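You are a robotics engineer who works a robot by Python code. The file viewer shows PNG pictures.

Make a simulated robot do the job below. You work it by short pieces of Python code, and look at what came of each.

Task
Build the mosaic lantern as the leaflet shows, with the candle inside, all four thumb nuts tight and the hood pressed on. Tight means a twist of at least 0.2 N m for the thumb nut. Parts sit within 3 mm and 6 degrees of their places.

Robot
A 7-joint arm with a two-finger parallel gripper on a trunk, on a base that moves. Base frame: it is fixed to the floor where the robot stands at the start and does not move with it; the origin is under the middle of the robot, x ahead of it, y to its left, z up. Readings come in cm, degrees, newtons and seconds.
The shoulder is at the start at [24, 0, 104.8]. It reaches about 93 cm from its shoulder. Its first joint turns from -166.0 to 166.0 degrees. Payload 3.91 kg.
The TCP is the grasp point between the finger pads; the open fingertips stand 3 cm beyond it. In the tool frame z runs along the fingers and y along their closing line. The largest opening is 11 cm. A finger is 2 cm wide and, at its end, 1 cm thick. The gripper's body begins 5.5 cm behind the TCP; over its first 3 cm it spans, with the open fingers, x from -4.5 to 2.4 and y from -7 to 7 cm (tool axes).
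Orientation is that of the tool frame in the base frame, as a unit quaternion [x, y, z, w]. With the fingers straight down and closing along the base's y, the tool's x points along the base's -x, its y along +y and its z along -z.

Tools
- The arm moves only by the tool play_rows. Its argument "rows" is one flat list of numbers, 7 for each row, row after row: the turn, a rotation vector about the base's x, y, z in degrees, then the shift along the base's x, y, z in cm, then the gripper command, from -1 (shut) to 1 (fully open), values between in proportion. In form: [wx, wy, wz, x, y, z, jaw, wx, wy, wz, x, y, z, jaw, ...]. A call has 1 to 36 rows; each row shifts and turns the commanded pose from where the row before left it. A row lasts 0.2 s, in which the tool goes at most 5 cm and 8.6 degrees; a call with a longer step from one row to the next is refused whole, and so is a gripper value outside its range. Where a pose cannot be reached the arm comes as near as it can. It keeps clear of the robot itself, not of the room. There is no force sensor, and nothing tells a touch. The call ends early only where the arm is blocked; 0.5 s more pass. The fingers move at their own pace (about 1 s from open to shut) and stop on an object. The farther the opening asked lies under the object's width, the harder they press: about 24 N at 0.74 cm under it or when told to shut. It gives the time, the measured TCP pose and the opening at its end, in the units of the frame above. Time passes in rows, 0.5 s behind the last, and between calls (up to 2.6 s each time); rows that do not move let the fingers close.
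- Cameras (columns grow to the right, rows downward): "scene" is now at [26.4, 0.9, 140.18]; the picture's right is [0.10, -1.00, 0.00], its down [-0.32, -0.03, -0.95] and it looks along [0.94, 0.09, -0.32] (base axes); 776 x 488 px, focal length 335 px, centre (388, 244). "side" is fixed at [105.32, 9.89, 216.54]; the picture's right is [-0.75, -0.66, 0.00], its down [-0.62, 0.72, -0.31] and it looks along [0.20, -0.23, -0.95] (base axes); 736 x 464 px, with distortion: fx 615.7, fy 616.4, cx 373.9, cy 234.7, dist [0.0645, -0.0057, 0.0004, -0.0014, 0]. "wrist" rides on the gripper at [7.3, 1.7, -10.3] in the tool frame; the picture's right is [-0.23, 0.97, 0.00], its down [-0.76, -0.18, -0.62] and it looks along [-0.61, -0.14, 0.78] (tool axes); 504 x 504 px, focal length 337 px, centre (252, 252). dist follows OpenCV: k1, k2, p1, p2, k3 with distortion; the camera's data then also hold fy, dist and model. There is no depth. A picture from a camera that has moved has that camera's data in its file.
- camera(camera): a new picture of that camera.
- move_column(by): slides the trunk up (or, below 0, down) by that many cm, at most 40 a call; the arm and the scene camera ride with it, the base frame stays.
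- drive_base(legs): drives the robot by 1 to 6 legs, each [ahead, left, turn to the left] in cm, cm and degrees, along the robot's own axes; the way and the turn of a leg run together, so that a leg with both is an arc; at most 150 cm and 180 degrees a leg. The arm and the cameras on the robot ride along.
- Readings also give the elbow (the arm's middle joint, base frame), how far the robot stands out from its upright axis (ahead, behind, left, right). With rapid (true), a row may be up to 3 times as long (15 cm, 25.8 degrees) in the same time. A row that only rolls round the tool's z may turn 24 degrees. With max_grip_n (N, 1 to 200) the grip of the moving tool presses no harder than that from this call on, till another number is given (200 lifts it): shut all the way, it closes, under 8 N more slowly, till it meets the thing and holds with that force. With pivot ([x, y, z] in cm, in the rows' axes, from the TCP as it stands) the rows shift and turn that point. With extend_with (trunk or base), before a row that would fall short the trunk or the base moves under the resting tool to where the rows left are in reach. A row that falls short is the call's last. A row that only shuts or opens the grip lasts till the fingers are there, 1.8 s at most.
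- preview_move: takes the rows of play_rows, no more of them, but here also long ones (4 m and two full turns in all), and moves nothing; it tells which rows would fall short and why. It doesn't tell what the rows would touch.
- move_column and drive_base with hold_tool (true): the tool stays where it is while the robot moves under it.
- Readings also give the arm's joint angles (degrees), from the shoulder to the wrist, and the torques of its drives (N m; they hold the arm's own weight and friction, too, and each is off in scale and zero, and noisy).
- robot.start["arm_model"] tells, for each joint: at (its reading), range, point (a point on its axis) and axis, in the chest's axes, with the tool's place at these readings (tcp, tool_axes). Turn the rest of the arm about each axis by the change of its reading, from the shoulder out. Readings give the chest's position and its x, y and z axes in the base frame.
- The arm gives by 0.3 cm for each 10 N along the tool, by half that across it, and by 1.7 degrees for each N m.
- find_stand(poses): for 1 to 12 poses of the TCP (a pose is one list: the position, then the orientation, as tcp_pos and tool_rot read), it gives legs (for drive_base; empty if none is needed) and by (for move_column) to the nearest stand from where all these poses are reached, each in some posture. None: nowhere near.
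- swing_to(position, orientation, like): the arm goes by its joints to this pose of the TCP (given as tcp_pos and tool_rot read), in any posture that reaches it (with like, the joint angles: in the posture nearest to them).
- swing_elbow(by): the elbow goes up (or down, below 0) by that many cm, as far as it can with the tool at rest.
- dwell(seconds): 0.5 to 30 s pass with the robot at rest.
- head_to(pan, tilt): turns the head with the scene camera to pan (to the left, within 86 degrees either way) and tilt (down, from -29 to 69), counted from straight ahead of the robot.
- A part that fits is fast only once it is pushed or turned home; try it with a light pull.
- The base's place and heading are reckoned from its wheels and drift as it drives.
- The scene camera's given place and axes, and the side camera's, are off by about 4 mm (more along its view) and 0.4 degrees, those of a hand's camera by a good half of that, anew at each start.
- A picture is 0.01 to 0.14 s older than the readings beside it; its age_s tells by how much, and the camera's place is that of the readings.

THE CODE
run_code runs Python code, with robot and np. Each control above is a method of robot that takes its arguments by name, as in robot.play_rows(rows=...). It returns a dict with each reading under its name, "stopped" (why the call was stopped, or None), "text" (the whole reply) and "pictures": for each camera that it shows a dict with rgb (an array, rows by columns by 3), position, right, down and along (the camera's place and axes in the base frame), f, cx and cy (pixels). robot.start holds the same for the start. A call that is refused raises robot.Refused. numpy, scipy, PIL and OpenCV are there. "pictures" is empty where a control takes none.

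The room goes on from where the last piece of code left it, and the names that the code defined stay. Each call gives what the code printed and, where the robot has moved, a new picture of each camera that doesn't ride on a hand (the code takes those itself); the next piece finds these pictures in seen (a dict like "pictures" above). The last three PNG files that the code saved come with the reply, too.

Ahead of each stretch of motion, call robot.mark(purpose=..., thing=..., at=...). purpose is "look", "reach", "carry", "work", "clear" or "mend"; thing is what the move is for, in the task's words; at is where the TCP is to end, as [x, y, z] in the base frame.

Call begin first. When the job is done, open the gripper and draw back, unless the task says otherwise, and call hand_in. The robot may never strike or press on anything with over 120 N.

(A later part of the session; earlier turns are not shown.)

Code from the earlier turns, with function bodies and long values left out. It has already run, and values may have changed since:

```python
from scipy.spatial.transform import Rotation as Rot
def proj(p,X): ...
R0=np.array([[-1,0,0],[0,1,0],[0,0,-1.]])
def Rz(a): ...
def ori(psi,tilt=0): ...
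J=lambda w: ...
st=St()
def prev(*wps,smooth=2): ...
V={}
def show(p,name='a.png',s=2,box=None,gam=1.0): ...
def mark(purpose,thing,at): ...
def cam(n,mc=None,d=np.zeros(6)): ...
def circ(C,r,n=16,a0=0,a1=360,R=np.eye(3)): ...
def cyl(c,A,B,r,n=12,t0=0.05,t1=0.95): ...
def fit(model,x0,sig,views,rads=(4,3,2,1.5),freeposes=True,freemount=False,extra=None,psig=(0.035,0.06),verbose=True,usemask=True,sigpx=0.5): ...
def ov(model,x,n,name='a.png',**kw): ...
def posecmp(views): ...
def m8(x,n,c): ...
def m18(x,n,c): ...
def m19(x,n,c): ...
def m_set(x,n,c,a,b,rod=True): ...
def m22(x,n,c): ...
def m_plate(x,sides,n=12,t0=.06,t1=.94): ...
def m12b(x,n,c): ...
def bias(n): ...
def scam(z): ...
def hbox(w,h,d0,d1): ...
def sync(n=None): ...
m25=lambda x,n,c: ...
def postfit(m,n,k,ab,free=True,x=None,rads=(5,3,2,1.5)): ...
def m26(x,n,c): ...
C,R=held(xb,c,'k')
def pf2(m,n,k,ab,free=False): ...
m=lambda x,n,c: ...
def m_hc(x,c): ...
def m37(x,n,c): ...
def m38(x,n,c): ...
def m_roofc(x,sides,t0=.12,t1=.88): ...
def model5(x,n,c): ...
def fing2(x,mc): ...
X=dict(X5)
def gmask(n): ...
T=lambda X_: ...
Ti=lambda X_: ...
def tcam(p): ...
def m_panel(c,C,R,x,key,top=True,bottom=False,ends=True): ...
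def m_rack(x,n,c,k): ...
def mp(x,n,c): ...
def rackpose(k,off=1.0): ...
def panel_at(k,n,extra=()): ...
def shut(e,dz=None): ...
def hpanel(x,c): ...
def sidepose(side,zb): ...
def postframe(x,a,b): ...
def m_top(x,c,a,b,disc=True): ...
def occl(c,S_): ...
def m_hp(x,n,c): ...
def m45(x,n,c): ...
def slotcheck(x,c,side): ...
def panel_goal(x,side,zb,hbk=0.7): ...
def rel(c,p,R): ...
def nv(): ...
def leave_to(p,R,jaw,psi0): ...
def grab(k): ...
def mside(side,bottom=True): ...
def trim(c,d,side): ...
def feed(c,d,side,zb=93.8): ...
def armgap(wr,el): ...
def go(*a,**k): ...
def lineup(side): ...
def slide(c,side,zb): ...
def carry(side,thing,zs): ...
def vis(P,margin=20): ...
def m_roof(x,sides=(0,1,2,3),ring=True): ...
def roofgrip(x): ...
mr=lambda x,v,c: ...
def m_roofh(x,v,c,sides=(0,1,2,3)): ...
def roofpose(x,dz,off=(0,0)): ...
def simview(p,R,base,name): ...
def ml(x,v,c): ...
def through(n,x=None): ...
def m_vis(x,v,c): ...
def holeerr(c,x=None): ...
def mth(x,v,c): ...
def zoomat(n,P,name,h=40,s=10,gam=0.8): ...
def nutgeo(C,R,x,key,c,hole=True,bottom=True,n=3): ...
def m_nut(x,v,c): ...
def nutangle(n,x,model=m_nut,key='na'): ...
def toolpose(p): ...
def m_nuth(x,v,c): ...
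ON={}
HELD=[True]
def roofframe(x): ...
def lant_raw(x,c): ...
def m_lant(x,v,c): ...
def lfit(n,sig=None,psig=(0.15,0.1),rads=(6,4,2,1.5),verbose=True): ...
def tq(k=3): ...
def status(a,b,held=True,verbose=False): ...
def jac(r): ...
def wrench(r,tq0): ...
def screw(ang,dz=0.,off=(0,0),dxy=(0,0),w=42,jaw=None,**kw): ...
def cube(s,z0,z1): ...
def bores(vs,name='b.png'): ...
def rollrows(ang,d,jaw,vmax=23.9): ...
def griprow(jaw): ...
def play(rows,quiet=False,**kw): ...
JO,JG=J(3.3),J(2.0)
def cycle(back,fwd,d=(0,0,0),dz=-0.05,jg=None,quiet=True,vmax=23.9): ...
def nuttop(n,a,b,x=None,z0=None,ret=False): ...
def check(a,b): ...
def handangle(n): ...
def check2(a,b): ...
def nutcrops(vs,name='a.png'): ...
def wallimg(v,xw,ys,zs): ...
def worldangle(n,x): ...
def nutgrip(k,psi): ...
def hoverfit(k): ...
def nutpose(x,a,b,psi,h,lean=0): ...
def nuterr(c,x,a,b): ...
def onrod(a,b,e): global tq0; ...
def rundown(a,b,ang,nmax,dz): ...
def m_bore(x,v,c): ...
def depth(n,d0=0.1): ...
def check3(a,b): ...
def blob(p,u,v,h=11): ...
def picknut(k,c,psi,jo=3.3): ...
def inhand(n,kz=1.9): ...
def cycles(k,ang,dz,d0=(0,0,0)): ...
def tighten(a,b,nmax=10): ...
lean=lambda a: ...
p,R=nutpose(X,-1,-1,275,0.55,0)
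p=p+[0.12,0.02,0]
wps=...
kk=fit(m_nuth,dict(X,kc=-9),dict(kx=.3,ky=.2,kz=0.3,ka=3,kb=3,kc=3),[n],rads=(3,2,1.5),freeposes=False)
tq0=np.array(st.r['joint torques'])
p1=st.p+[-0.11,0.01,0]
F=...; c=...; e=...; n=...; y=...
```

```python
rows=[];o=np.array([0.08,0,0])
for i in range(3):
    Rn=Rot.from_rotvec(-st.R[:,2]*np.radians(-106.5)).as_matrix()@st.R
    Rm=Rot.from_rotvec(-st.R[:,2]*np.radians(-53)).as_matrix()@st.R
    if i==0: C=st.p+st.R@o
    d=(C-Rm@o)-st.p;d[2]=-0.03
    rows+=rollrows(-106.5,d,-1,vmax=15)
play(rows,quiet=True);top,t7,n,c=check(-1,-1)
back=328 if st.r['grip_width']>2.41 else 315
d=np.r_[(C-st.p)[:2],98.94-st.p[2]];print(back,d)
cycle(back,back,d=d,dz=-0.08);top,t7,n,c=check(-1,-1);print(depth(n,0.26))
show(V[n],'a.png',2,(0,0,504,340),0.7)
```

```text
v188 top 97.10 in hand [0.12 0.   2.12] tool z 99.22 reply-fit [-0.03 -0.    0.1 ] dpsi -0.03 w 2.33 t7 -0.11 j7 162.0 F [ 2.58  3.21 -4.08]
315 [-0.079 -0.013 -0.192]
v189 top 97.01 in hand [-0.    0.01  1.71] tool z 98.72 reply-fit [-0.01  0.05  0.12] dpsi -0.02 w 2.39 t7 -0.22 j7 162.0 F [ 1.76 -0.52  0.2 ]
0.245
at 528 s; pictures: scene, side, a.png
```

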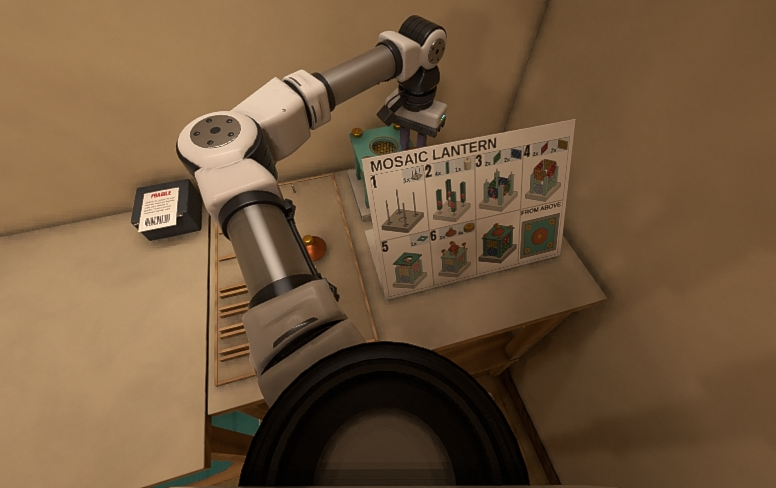

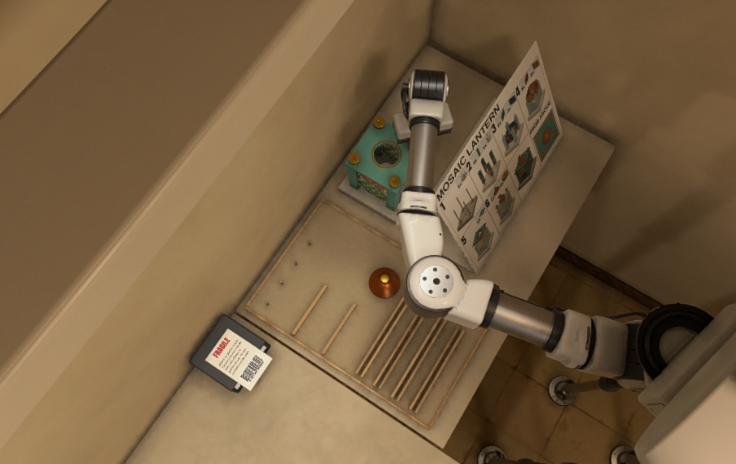

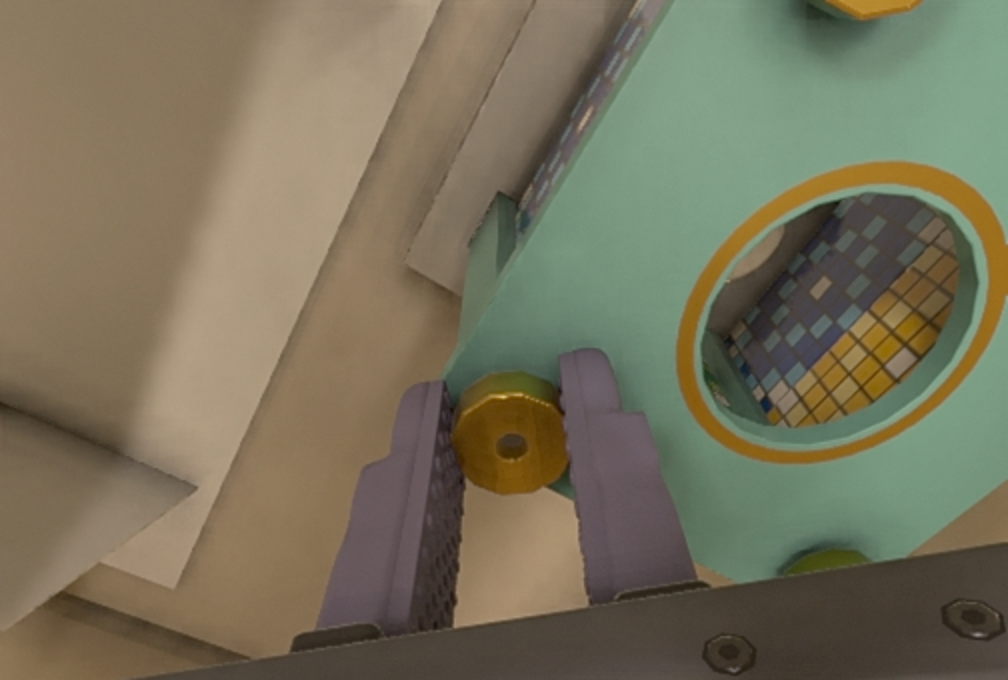

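```python
d=0.245
for i in range(2):
    cycle(315,315,d=(0.02,-0.02,0.08) if i==0 else (0,0,0.07),dz=-0.08);top,t7,n,c=check(-1,-1);d=depth(n,d-0.085);print(d)
first=float(np.clip((d-0.045)*3600,12,130));back=45*int(np.ceil((first+130)/45));print(first,back)
play(griprow(JO)+rollrows(back,np.array([0,0,0.0]),JO)+griprow(-1)+rollrows(-first,np.array([0,0,-0.06]),-1,vmax=14),quiet=True)
def tighten(a,b,nmax=10):
    for i in range(nmax):
        d,tw,lag,n=check3(a,b)
        if tw>0.33 and lag>0.7: return True,n
        if st.r['joint angles'][6]>161 or st.r['grip_width']>2.375: return False,n
        step=4 if tw>0.27 else 7 if tw>0.19 else 12 if tw>0.1 else 20
        play(rollrows(-step,np.zeros(3),-1,vmax=10),quiet=True)
    return False,n
ok,n=tighten(-1,-1);print(ok);show(V[n],'a.png',2,(0,0,504,340),0.7)
```

```text
v190 top 96.91 in hand [0.04 0.01 1.82] tool z 98.73 reply-fit [-0.01  0.04  0.12] dpsi -0.09 w 2.39 t7 -0.25 j7 161.8 F [-0.91  1.06  0.12]
0.173
v191 top 96.84 in hand [0.08 0.01 1.89] tool z 98.73 reply-fit [-0.01  0.08  0.05] dpsi -0.06 w 2.39 t7 -0.17 j7 162.1 F [2.18 0.15 1.05]
0.08
126.00000000000001 270
v192 depth 0.107 lag -0.06 lantern turn -0.06 reply-fit [-0.03 -0.16 -0.05] w 2.33 twist 0.08 j7 18.0
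v193 depth 0.064 lag -0.07 lantern turn -0.14 reply-fit [-0.07 -0.15 -0.04] w 2.33 twist 0.02 j7 37.9
v194 depth 0.053 lag -0.15 lantern turn -0.12 reply-fit [-0.16 -0.21  0.17] w 2.33 twist 0.05 j7 58.0
v195 depth 0.048 lag -0.03 lantern turn -0.07 reply-fit [-0.2  -0.17  0.15] w 2.33 twist 0.06 j7 78.0
v196 depth 0.045 lag -0.02 lantern turn -0.02 reply-fit [-0.19 -0.12  0.11] w 2.33 twist 0.17 j7 98.1
v197 depth 0.045 lag 0.43 lantern turn -0.03 reply-fit [-0.15 -0.08  0.01] w 2.34 twist 0.33 j7 109.6
v198 depth 0.045 lag 0.28 lantern turn -0.13 reply-fit [-0.14 -0.07  0.01] w 2.34 twist 0.33 j7 113.7
v199 depth 0.044 lag 0.71 lantern turn -0.03 reply-fit [-0.16 -0.05  0.02] w 2.36 twist 0.32 j7 117.4
v200 depth 0.047 lag 0.36 lantern turn -0.08 reply-fit [-0.1  -0.05 -0.  ] w 2.44 twist 0.35 j7 121.6
False
at 557 s; pictures: scene, side, a.png
```

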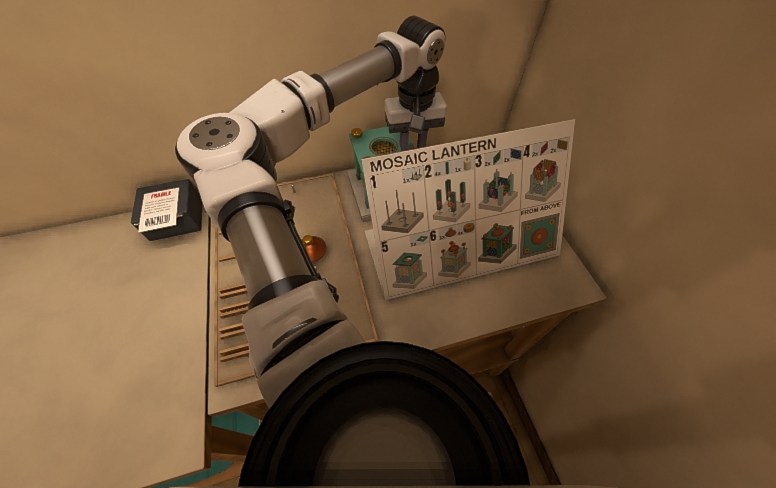

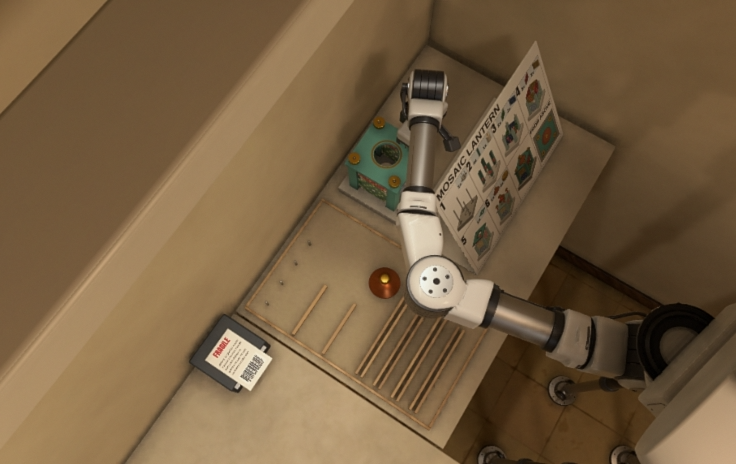

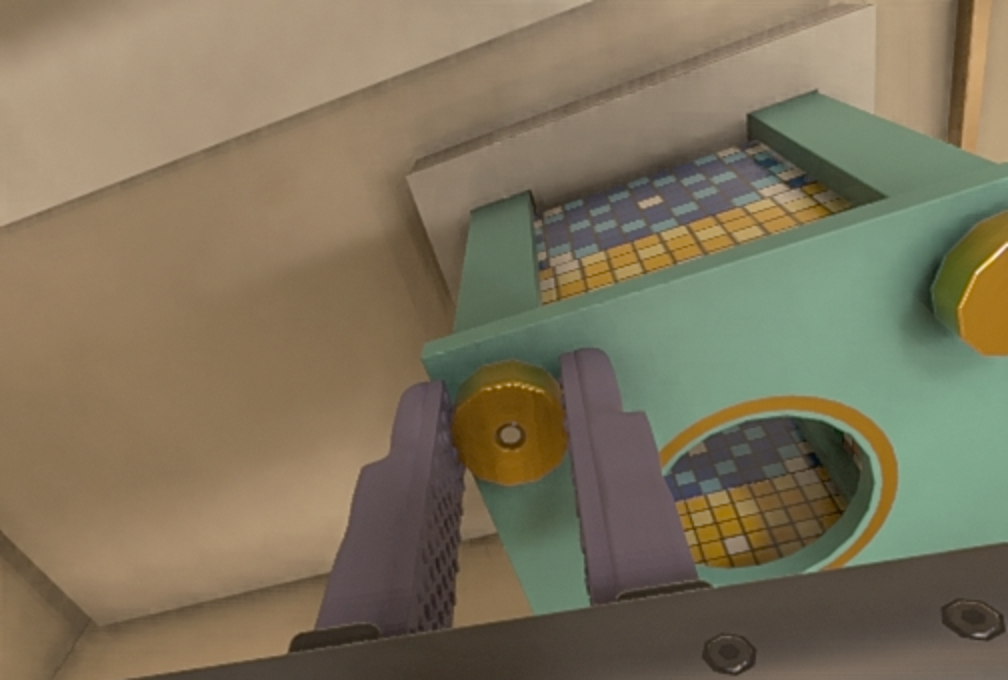

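```python
ON[(-1,-1)]=96.80
print([a for a in vis([120,-33,83],30) if a[1]<36])
def zoomat(n,P,name,h=40,s=10,gam=0.8):
    u=proj(cam(n),P)[0];b=(int(max(0,u[0]-h)),int(max(0,u[1]-h)),int(min(504,u[0]+h)),int(u[1]+h));show(V[n],name,s,b,gam);return b
print(zoomat('v118',[120,-33,83],'a.png',55,8),zoomat('v76',[120,-33,83],'b.png',80,6))
show(V['sc242'],'c.png',14,(285,225,335,270),0.7)
```

```text
[('v59', 23.3, [56.0, 138.0], 90), ('v76', 21.1, [127.0, 120.0], 91), ('v77', 17.7, [114.0, 145.0], 91), ('v78', 17.6, [106.0, 147.0], 91), ('v118', 34.6, [69.0, 204.0], -165), ('v137', 22.5, [306.0, 327.0], 24)]
(13, 149, 123, 259) (47, 39, 207, 199)
at 557 s; pictures: a.png, b.png, c.png
```

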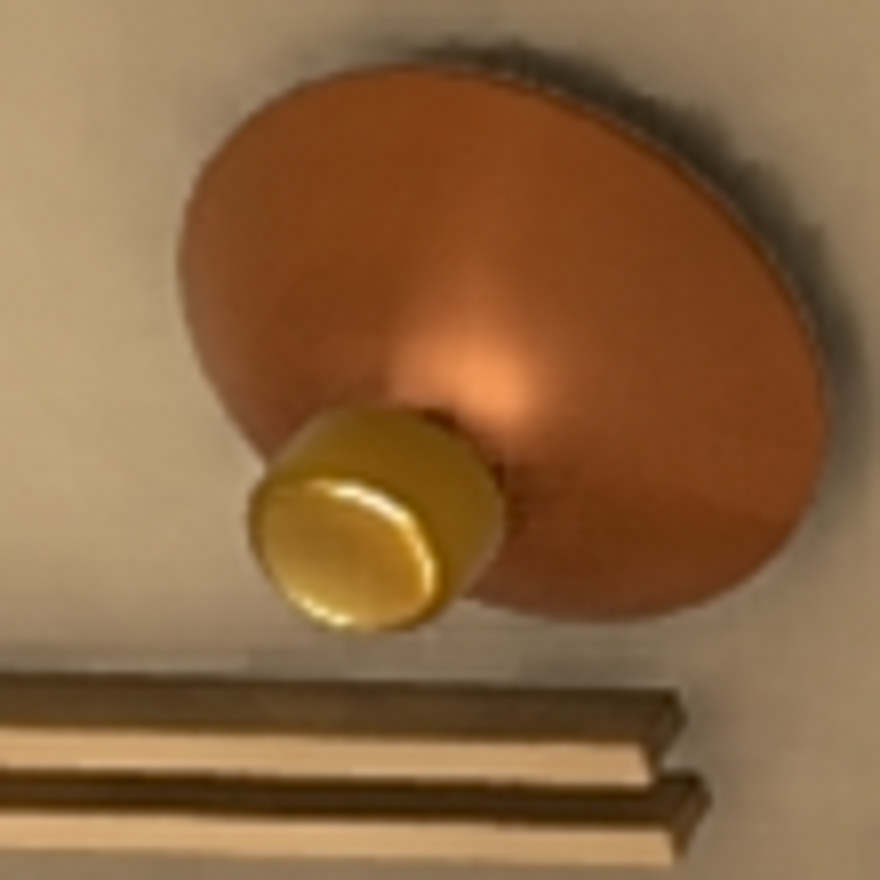

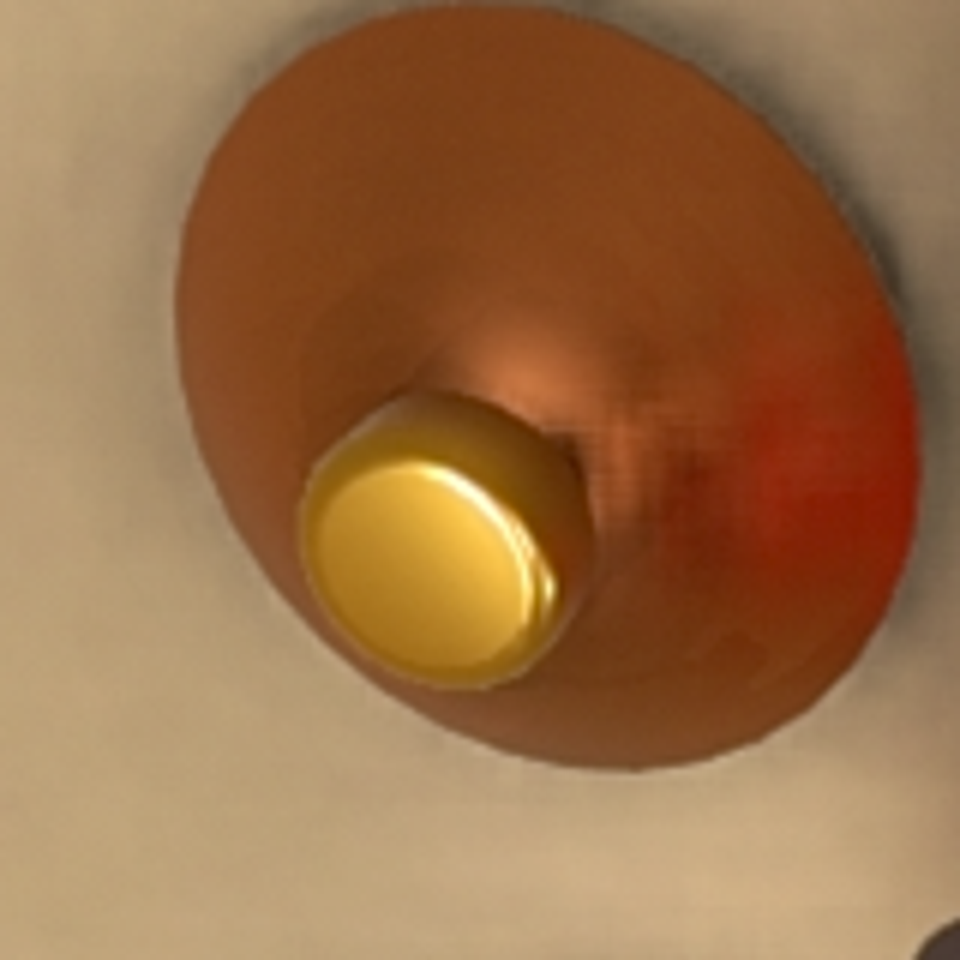

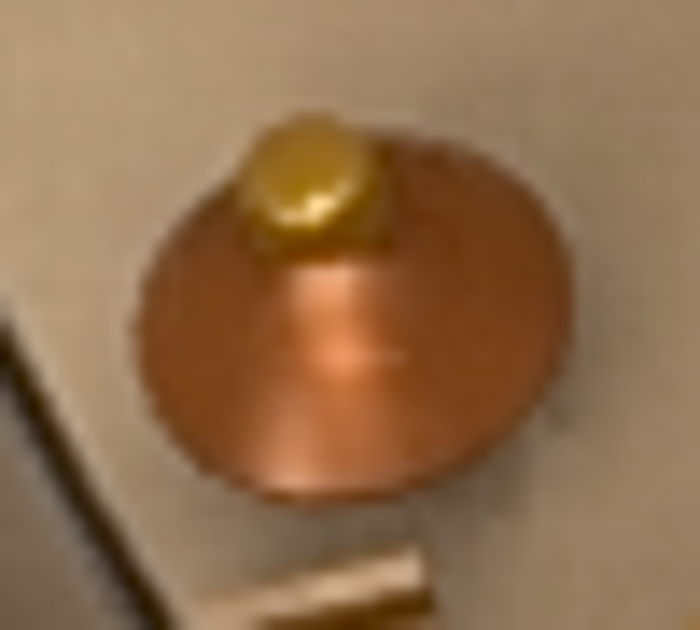

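```python
AZ={}
def hoodgeo(C,R,x,key,c):
    """C: centre of the rim; R: hood axes (z up)"""
    if key not in AZ:
        d=R.T@(c['position']-C);AZ[key]=np.degrees(np.arctan2(d[1],d[0]))
    a=AZ[key];z=R[:,2]
    return np.concatenate([circ(C,x['Hr'],36,a-135,a+135,R=R),circ(C+z*(x['Hh']-0.1),x['Kr']-0.03,10,a+110,a+250,R=R),circ(C+z*x['Hb'],x['Kr']-0.03,8,a-55,a+55,R=R),cyl(c,C+z*(x['Hb']+0.1),C+z*(x['Hh']-0.2),x['Kr'],3)])
def m_hood(x,v,c): return hoodgeo(np.array([x['Hx'],x['Hy'],x['Hz']]),np.eye(3),x,v,c)
X.update(Hx=120.0,Hy=-32.97,Hz=81.2,Hr=3.58,Hh=4.05,Hb=2.65,Kr=1.0)
vs=['v1','v76','v77','v118','v59']
y=fit(m_hood,X,dict(Hx=.2,Hy=.2,Hz=.3,Hr=.1,Hh=.3,Hb=.4,Kr=.1),vs,rads=(5,3,2,1.5),psig=(0.06,0.08))
ov(m_hood,y,'v118','a.png',s=8,box=(13,149,123,259));ov(m_hood,y,'v76','b.png',s=6,box=(47,30,207,199))
```

```text
Hx=119.954(0.032)  Hy=-32.960(0.030)  Hz=81.158(0.060)  Hr=3.596(0.009)  Hh=4.165(0.021)  Hb=2.655(0.028)  Kr=1.034(0.008)
   v1 n 58 / 60 med|e| 0.27 [-0.034  0.014  0.023  0.025 -0.004 -0.012]
   v76 n 57 / 60 med|e| 0.29 [ 0.106 -0.032  0.095 -0.03  -0.011  0.005]
   v77 n 59 / 60 med|e| 0.26 [-0.033  0.01  -0.043 -0.023  0.03  -0.002]
   v118 n 60 / 60 med|e| 0.31 [-0.023  0.002 -0.043 -0.018  0.001  0.011]
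   v59 n 60 / 60 med|e| 0.26 [-0.011  0.005 -0.031 -0.017  0.021  0.001]
at 557 s; pictures: a.png, b.png
```

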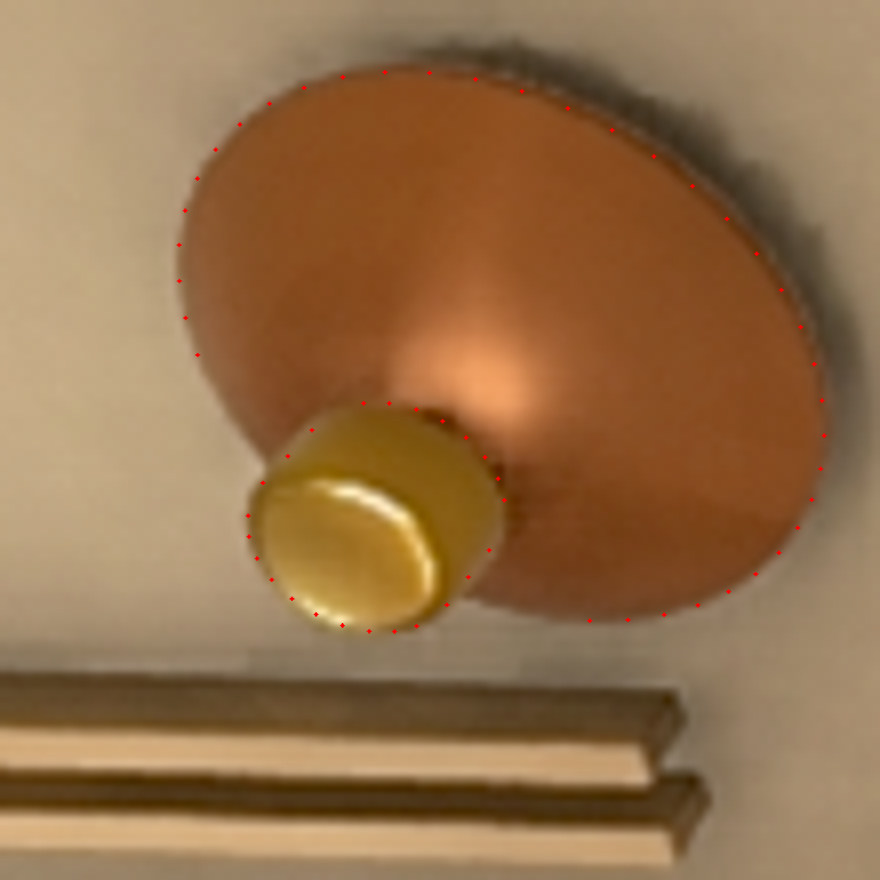

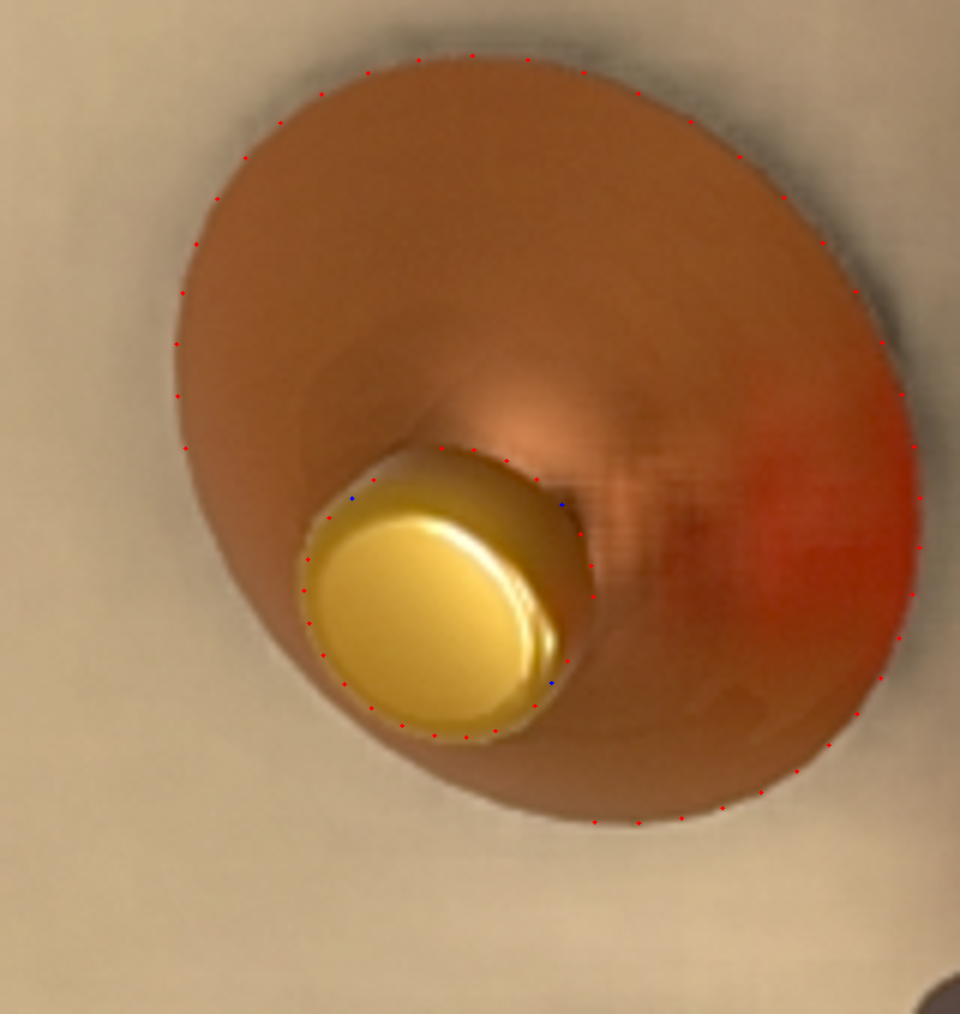

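```python
X.update({k_:y[k_] for k_ in('Hx','Hy','Hz','Hr','Hh','Hb','Kr')})
HELD[0]=0
Rg=ori(0);pg=np.array([X['Hx'],X['Hy'],X['Hz']+X['Hb']+0.06+2.95])-Rg@[0.22,0,0];print(pg)
mark('clear','thumb nut',[st.p[0],st.p[1],102])
play(griprow(JO),quiet=True)
mark('reach','hood',pg)
wps=[dict(p=[st.p[0],st.p[1],102],v=10),dict(p=[126.5,-42,102.3],R=Rg,jaw=J(3.6),v=18),dict(p=pg+[0.5,-0.6,6],v=18),dict(p=pg+[0,0,3.8],v=10),dict(p=pg+[0,0,2.8],v=4)]
prev(*wps);go(*wps)
n=nv();y=fit(m_hood,X,dict(Hx=.2,Hy=.2,Hz=.03),[n],rads=(6,4,2,1.5),psig=(0.08,0.08));posecmp([n]);ov(m_hood,y,n,'a.png',s=2.5)
show(seen['side'],'b.png',6,(320,100,460,240),0.8)
```

```text
[120.174 -32.96   86.823]
14 every row is in reach
t 561.1 tcp [120.16 -32.88  89.63] eul [ 0.33 -0.    0.  ] err [-0.02  0.08  0.01] [0.   0.   0.33] w 3.56 stop None
    q [-77.5, 85.8, 97.0, 110.3, 96.3, 84.9, 131.3] tq [-0.95, 14.28, -8.77, 1.49, -0.06, 0.02, -0.12] elb [ 94.   -8.4 113.7] chest z 116.94
Hx=119.941(0.075)  Hy=-32.935(0.075)  Hz=81.160(0.028)
   v201 n 55 / 60 med|e| 0.33 [ 0.002 -0.004 -0.014 -0.036  0.023 -0.   ]
v201 fit [120.21 -32.85  89.63] reply-fit [-0.05 -0.02 -0.  ] [-0.01 -0.06  0.  ] pic-fit [0.05 0.03 0.03] [ 0.09  0.01 -0.  ] cmd-fit [-0.04 -0.11 -0.01] [-0.01 -0.06 -0.32]
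at 561 s; pictures: scene, side, a.png, b.png
```

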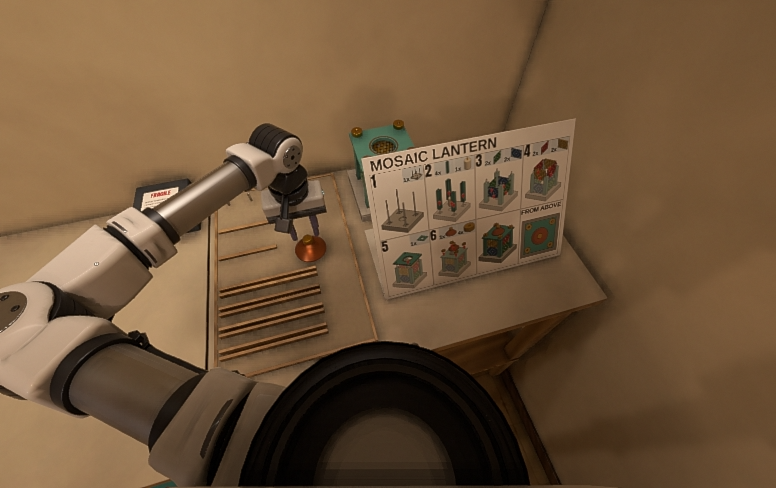

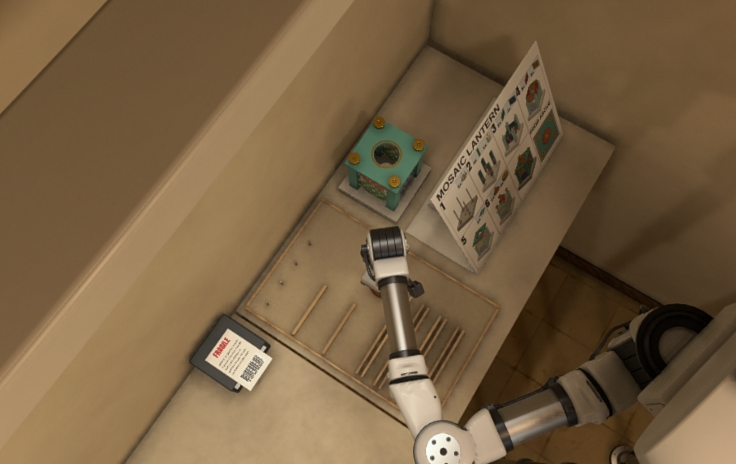

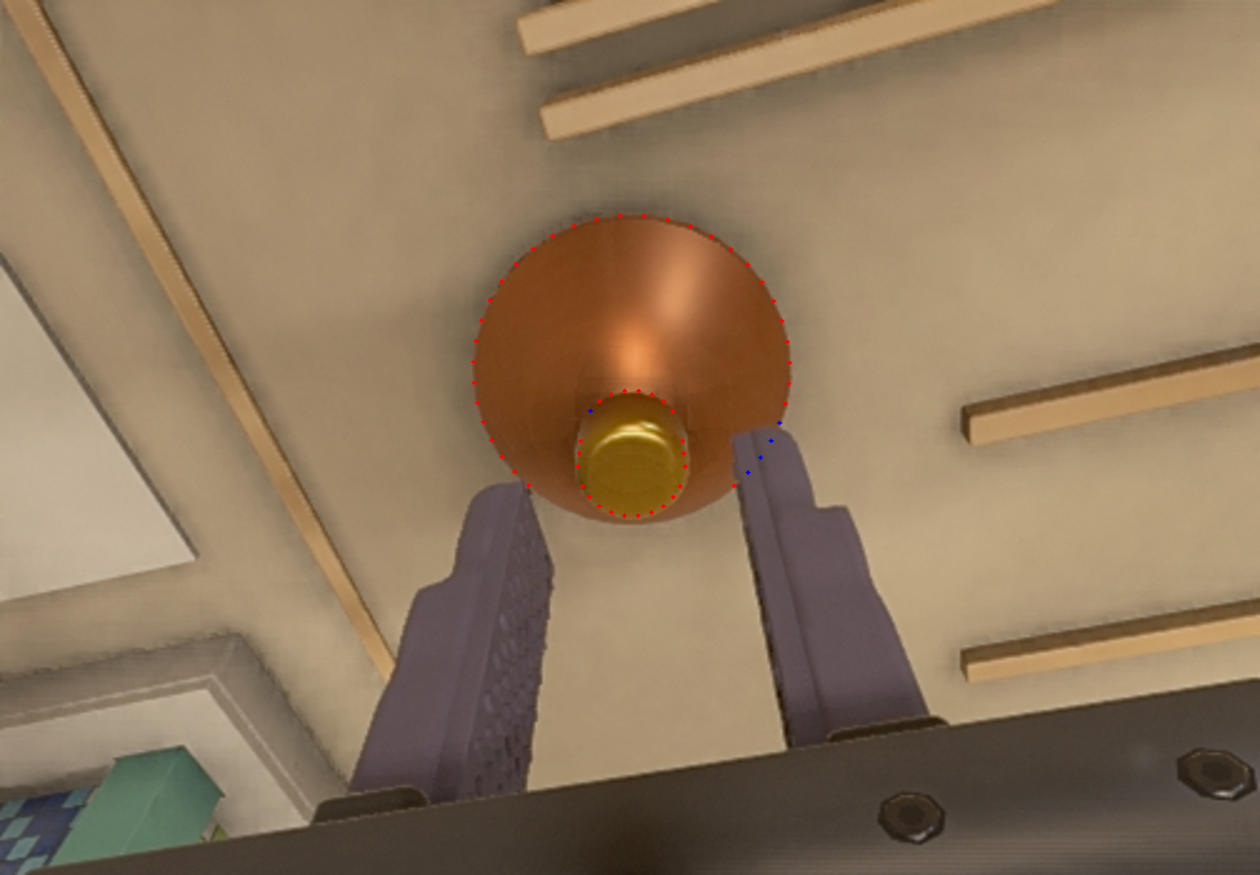

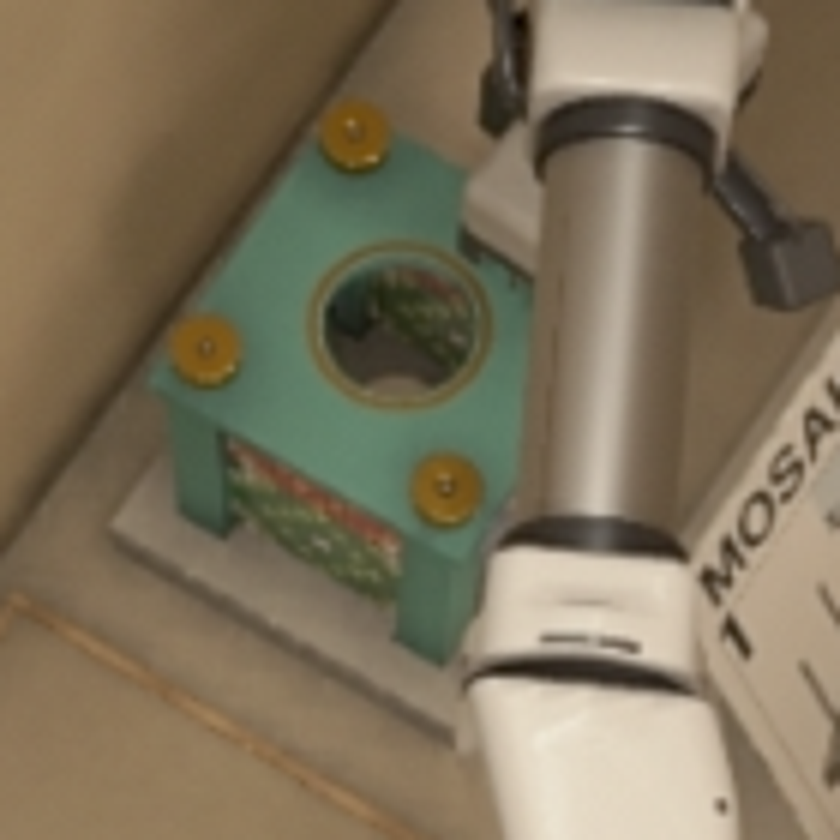

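```python
c=fit.last[n][0];pg=np.array([y['Hx'],y['Hy'],y['Hz']+X['Hb']+0.08+2.95])-Rg@[0.22,0,0]
go(dict(p=pg+0.6*(st.p-c['t']),R=Rz(-0.2)@Rg,jaw=J(2.9),v=5),quiet=True)
go(dict(jaw=J(2.15),hold=0.3),dict(jaw=-1,hold=0.2),dict(hold=0.3),smooth=1)
def hoodframe(x,c): return c['t']+c['R']@[x['jx'],x['jy'],x['jz']],c['R']@R0.T@Rot.from_rotvec(np.radians([x['ja'],x['jb'],0])).as_matrix()
def m_hoodh(x,v,c): return hoodgeo(*hoodframe(x,c),x,('hand',),c)
X.update(jx=0.22,jy=0,jz=5.68,ja=0,jb=0)
JS=dict(jx=.2,jy=.2,jz=.1,ja=1.5,jb=1.5)
n=nv();k=fit(m_hoodh,X,JS,[n],rads=(6,4,2,1.5),freeposes=False);ov(m_hoodh,k,n,'b.png',s=4,box=(140,60,370,290))
assert 1.7<st.r['grip_width']<2.2 and abs(k['ja'])<3 and abs(k['jb'])<3
X.update({q:k[q] for q in JS})
def hoodpose(x,h):
    R=ori(0);C=roofframe(x)[0]+[0,0,0.05+h];return C-R@[x['jx'],x['jy'],x['jz']],R
p,R=hoodpose(X,0.6+0.55);p=p+[0,0,0.1];print(p)
mark('carry','hood',hoodpose(X,0)[0])
wps=[dict(p=st.p+[0,0,2.5],v=8),dict(p=[122,-34,97],v=18),dict(p=[127.5,-39,105.2],v=18),dict(p=[132.5,-51,105.2],R=R,v=18),dict(p=p+[0,0.3,1.8],v=10),dict(p=p+[0,0,0.6],v=3),dict(p=p,v=2)]
prev(*wps);go(*wps)
HELD[0]=2
n=nv();k=fit(m_hoodh,X,JS,[n],rads=(4,2,1.5),freeposes=False);ov(m_hoodh,k,n,'c.png',s=4,box=(140,60,370,290))
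y,c=lfit(n,dict(bx=.1,by=.1,byaw=.3,ox=.03,oy=.03,oa=.15),psig=(0.08,0.08));posecmp([n]);ov(m_lant,y,n,'a.png',s=2.5)
def hooderr(c,k,y):
    C,Rh=hoodframe(k,c);return C-0.6*Rh[:,2]-roofframe(y)[0]+[0,0,0.55],np.degrees(Rh[:2,2])
print(hooderr(c,k,y))
```

```text
t 564.2 tcp [120.22 -32.83  86.82] eul [-0.13 -0.12 -0.11] err [ 0.08  0.17 -0.02] [-0.11  0.12  0.07] w 2.06 stop None
    q [-77.4, 83.2, 99.6, 109.0, 99.6, 83.3, 132.3] tq [-0.56, 14.22, -9.39, 1.88, -0.17, 0.13, -0.17] elb [ 93.8  -8.7 112. ] chest z 117.0
jx=0.321(0.010)  jy=0.004(0.006)  jz=5.580(0.027)  ja=0.243(0.184)  jb=0.124(0.327)
   v202 n 48 / 60 med|e| 0.23 
[133.733 -53.981 102.295]
17 every row is in reach
t 567.9 tcp [133.73 -53.8  102.27] eul [-0.13 -0.01 -0.11] err [-0.    0.18 -0.02] [-0.11  0.01 -0.13] w 2.05 stop None
    q [-37.7, 95.1, 87.9, 73.6, 85.7, 93.4, 129.0] tq [-1.12, 19.04, -9.15, 0.24, -0.12, 0.0, -0.18] elb [108.5 -28.1 120.2] chest z 117.0
jx=0.307(0.013)  jy=0.000(0.006)  jz=5.610(0.026)  ja=0.065(0.198)  jb=-0.458(0.323)
   v203 n 47 / 60 med|e| 0.26 
bx=133.432(0.064)  by=-54.060(0.065)  byaw=1.374(0.150)  ox=-0.075(0.021)  oy=0.074(0.025)  oa=-0.091(0.125)
   v203 n 45 / 69 med|e| 0.14 [ 0.026  0.002 -0.015 -0.01   0.039  0.002]
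v203 fit [133.84 -53.85 102.19] reply-fit [-0.11  0.04  0.08] [-0.03 -0.02  0.03] pic-fit [ 0.06 -0.05 -0.05] [ 0.05 -0.05 -0.03] cmd-fit [-0.11 -0.13  0.1 ] [ 0.08 -0.03  0.15]
(array([0.177, 0.131, 1.12 ]), array([-0.426,  0.022]))
at 568 s; pictures: scene, side, b.png, c.png, a.png
```

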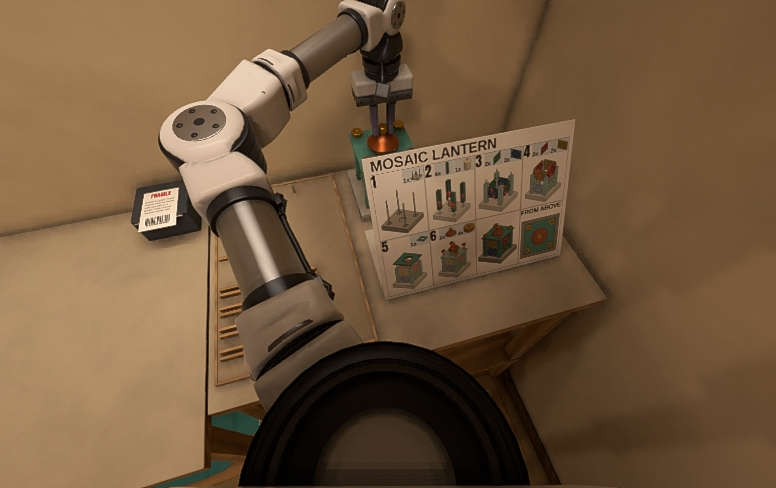

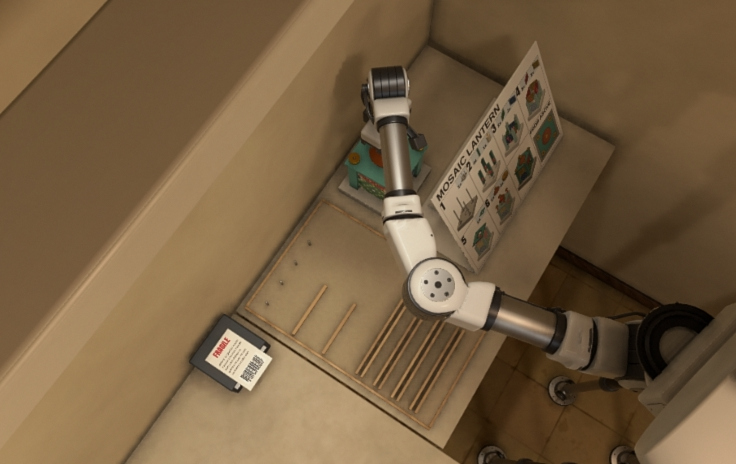

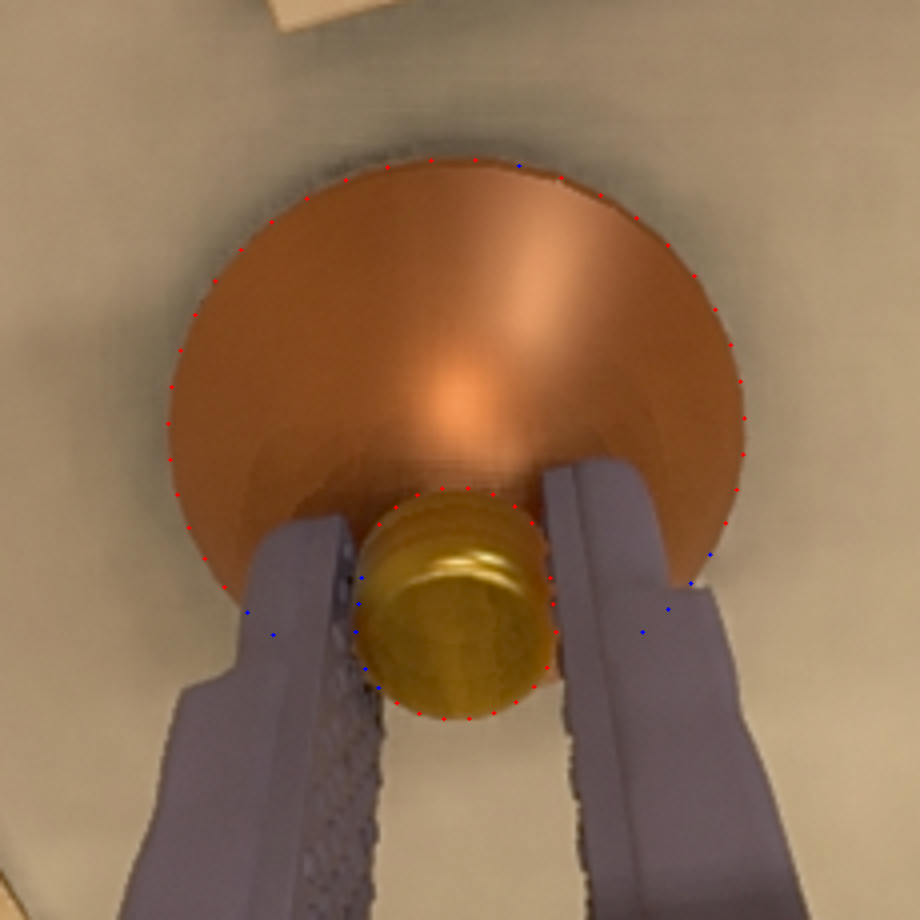

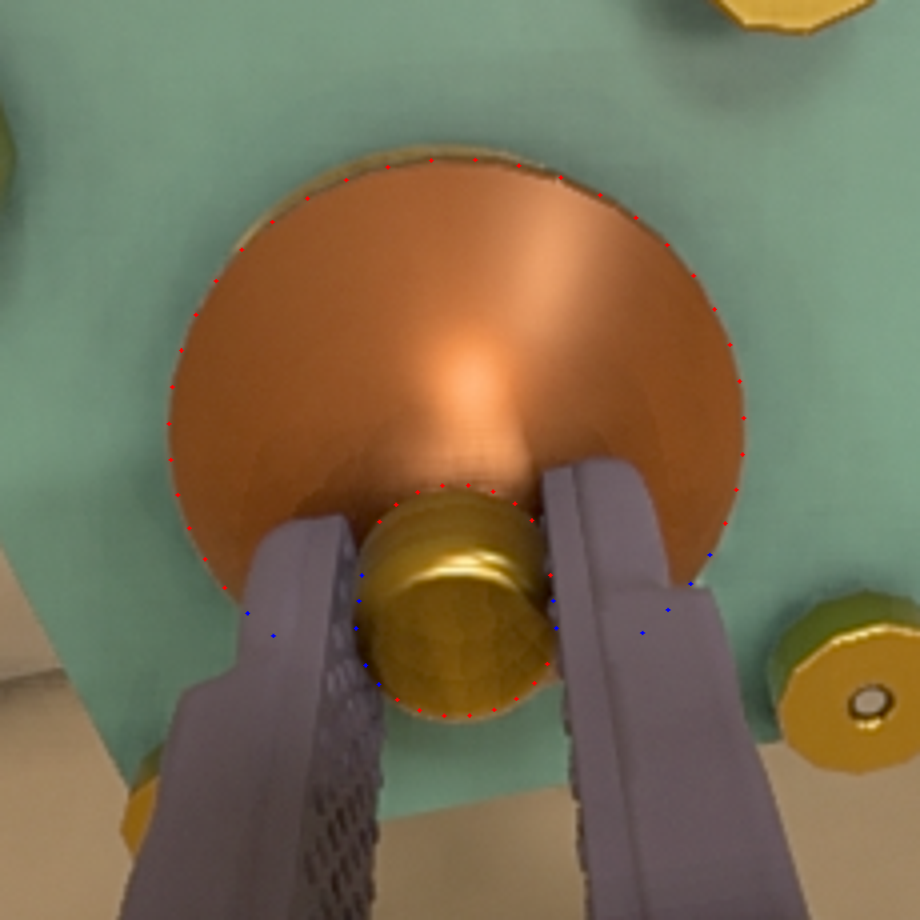

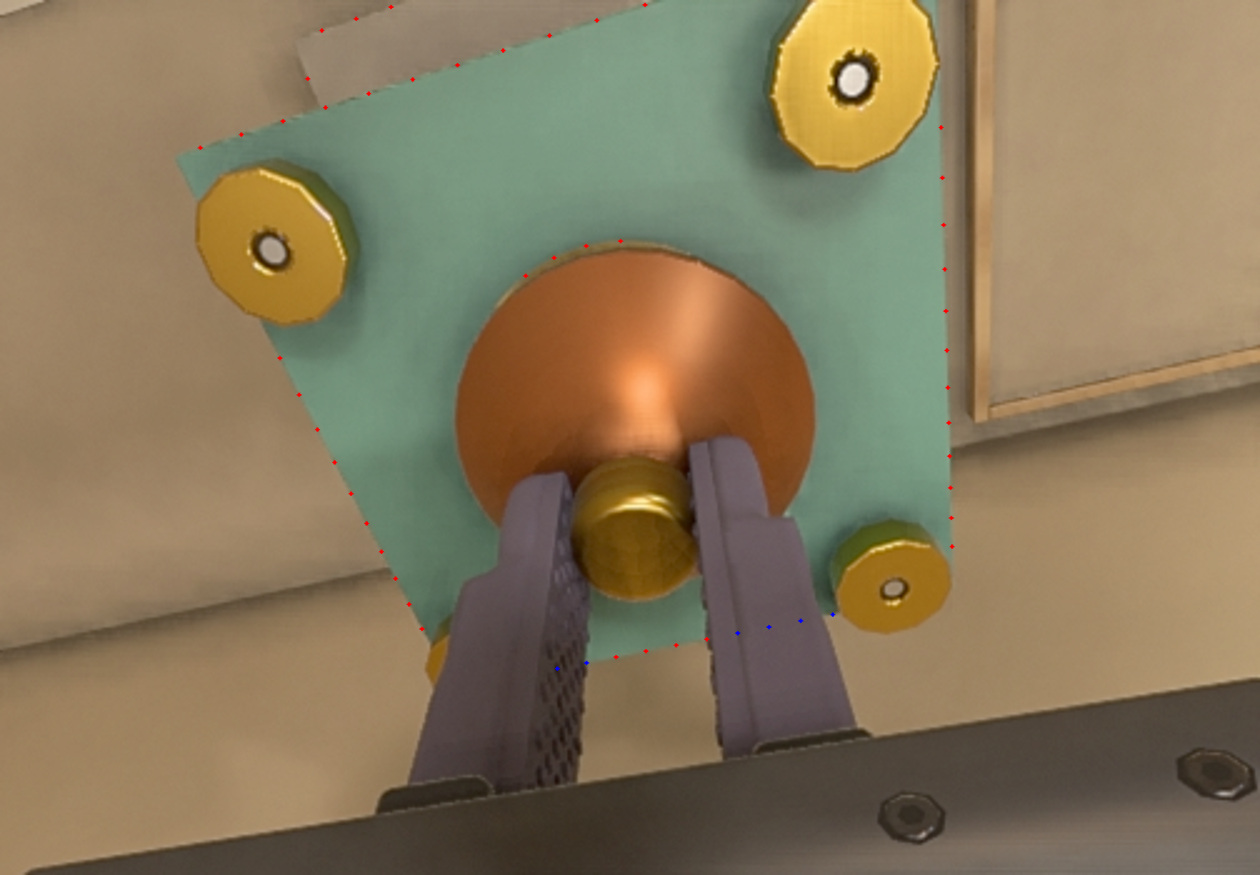

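```python
X.update({k_:y[k_] for k_ in('bx','by','byaw','ox','oy','oa')});X.update(jx=0.312,jy=0.002,jz=5.6,ja=0.1,jb=-0.2)
tq0=np.array(st.r['joint torques']);tq0[6]=-0.17
def hstat():
    n=nv();k=fit(m_hoodh,X,JS,[n],rads=(4,2,1.5),freeposes=False,verbose=False);y,c=lfit(n,verbose=False);e,t=hooderr(c,k,y);F=wrench(st.r,tq0)[0]
    print(n,'hood err',e.round(2),'tilt',t.round(1),'in hand',np.round([k['jx'],k['jy'],k['jz']],2),'F',F,'cmd-fit',(st.p-c['t']).round(2),'w',st.r['grip_width']);return n,e,F
go(dict(p=st.p+[-0.17,-0.13,-0.3],v=0.8),smooth=1,quiet=True)
n,e,F=hstat()
if np.hypot(e[0],e[1])<0.1:
    mark('work','hood',st.p-[0,0,e[2]])
    go(dict(p=st.p-[0.8*e[0],0.8*e[1],e[2]-0.15],v=1.0),quiet=True);n,e,F=hstat()
show(V[n],'a.png',4,(140,60,370,290),0.7)
```

```text
v204 hood err [ 0.02 -0.    0.77] tilt [-0.3  0. ] in hand [0.33 0.01 5.6 ] F [-0.09 -0.06  0.5   0.02 -0.   -0.01] cmd-fit [-0.14 -0.11  0.16] w 2.05
v205 hood err [0.01 0.01 0.22] tilt [-0.2  0. ] in hand [0.34 0.01 5.59] F [-0.91 -0.13  0.47  0.1  -0.   -0.  ] cmd-fit [-0.17 -0.13  0.1 ] w 2.05
at 570 s; pictures: scene, side, a.png
```

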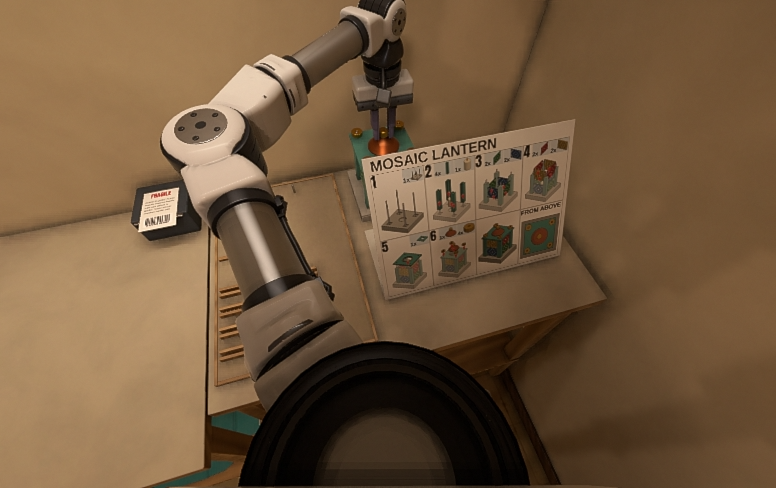

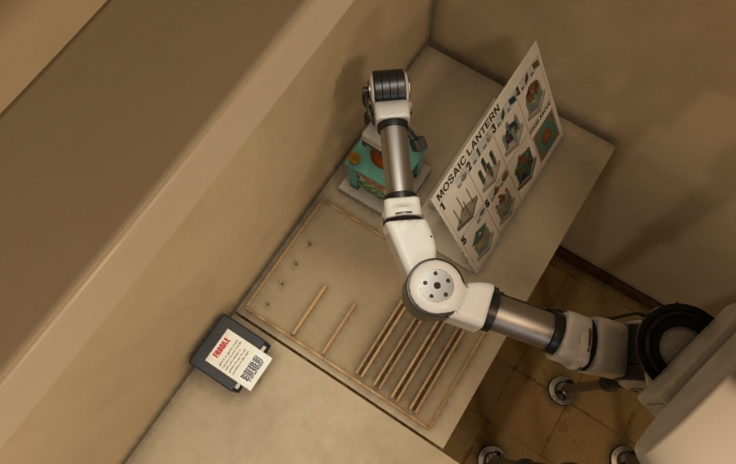

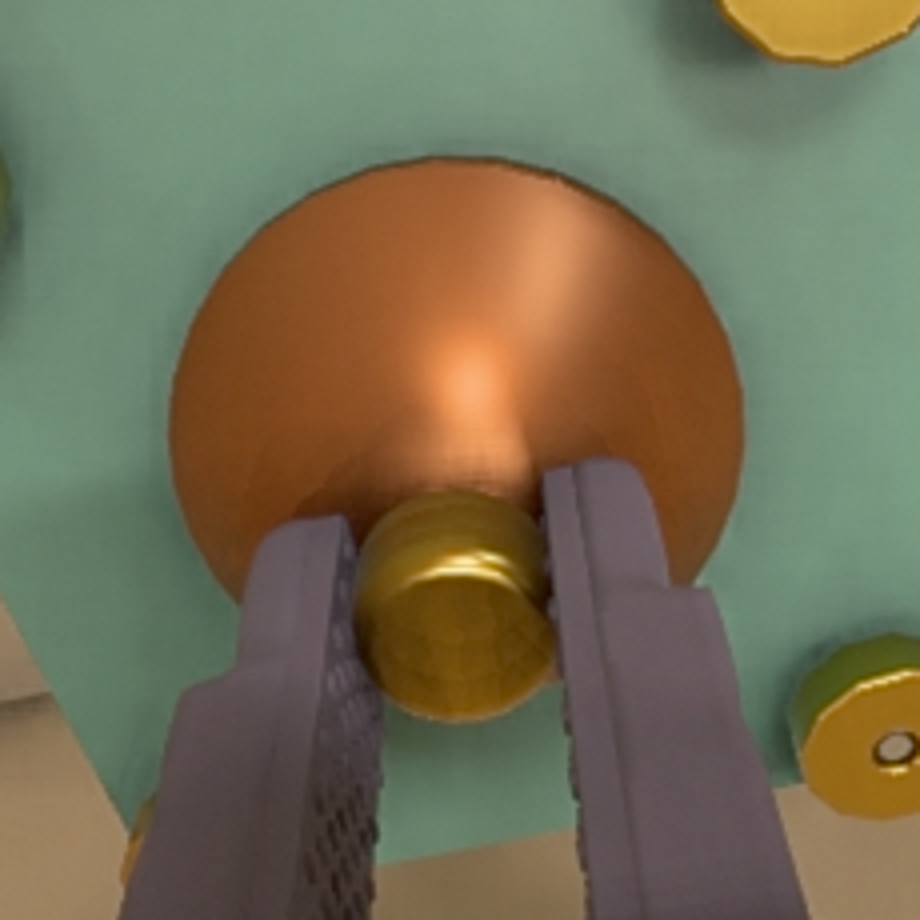

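```python
go(dict(p=st.p-[0,0,0.8],v=1.0),quiet=True);n,e,F=hstat()
show(V[n],'a.png',4,(140,60,370,290),0.7)
```

```text
v206 hood err [ 0.04 -0.01  0.12] tilt [-0.3  0. ] in hand [0.35 0.01 5.58] F [ -2.89   2.11 -11.89   0.09   0.01  -0.04] cmd-fit [-0.18 -0.11 -0.6 ] w 2.05
at 571 s; pictures: scene, side, a.png
```

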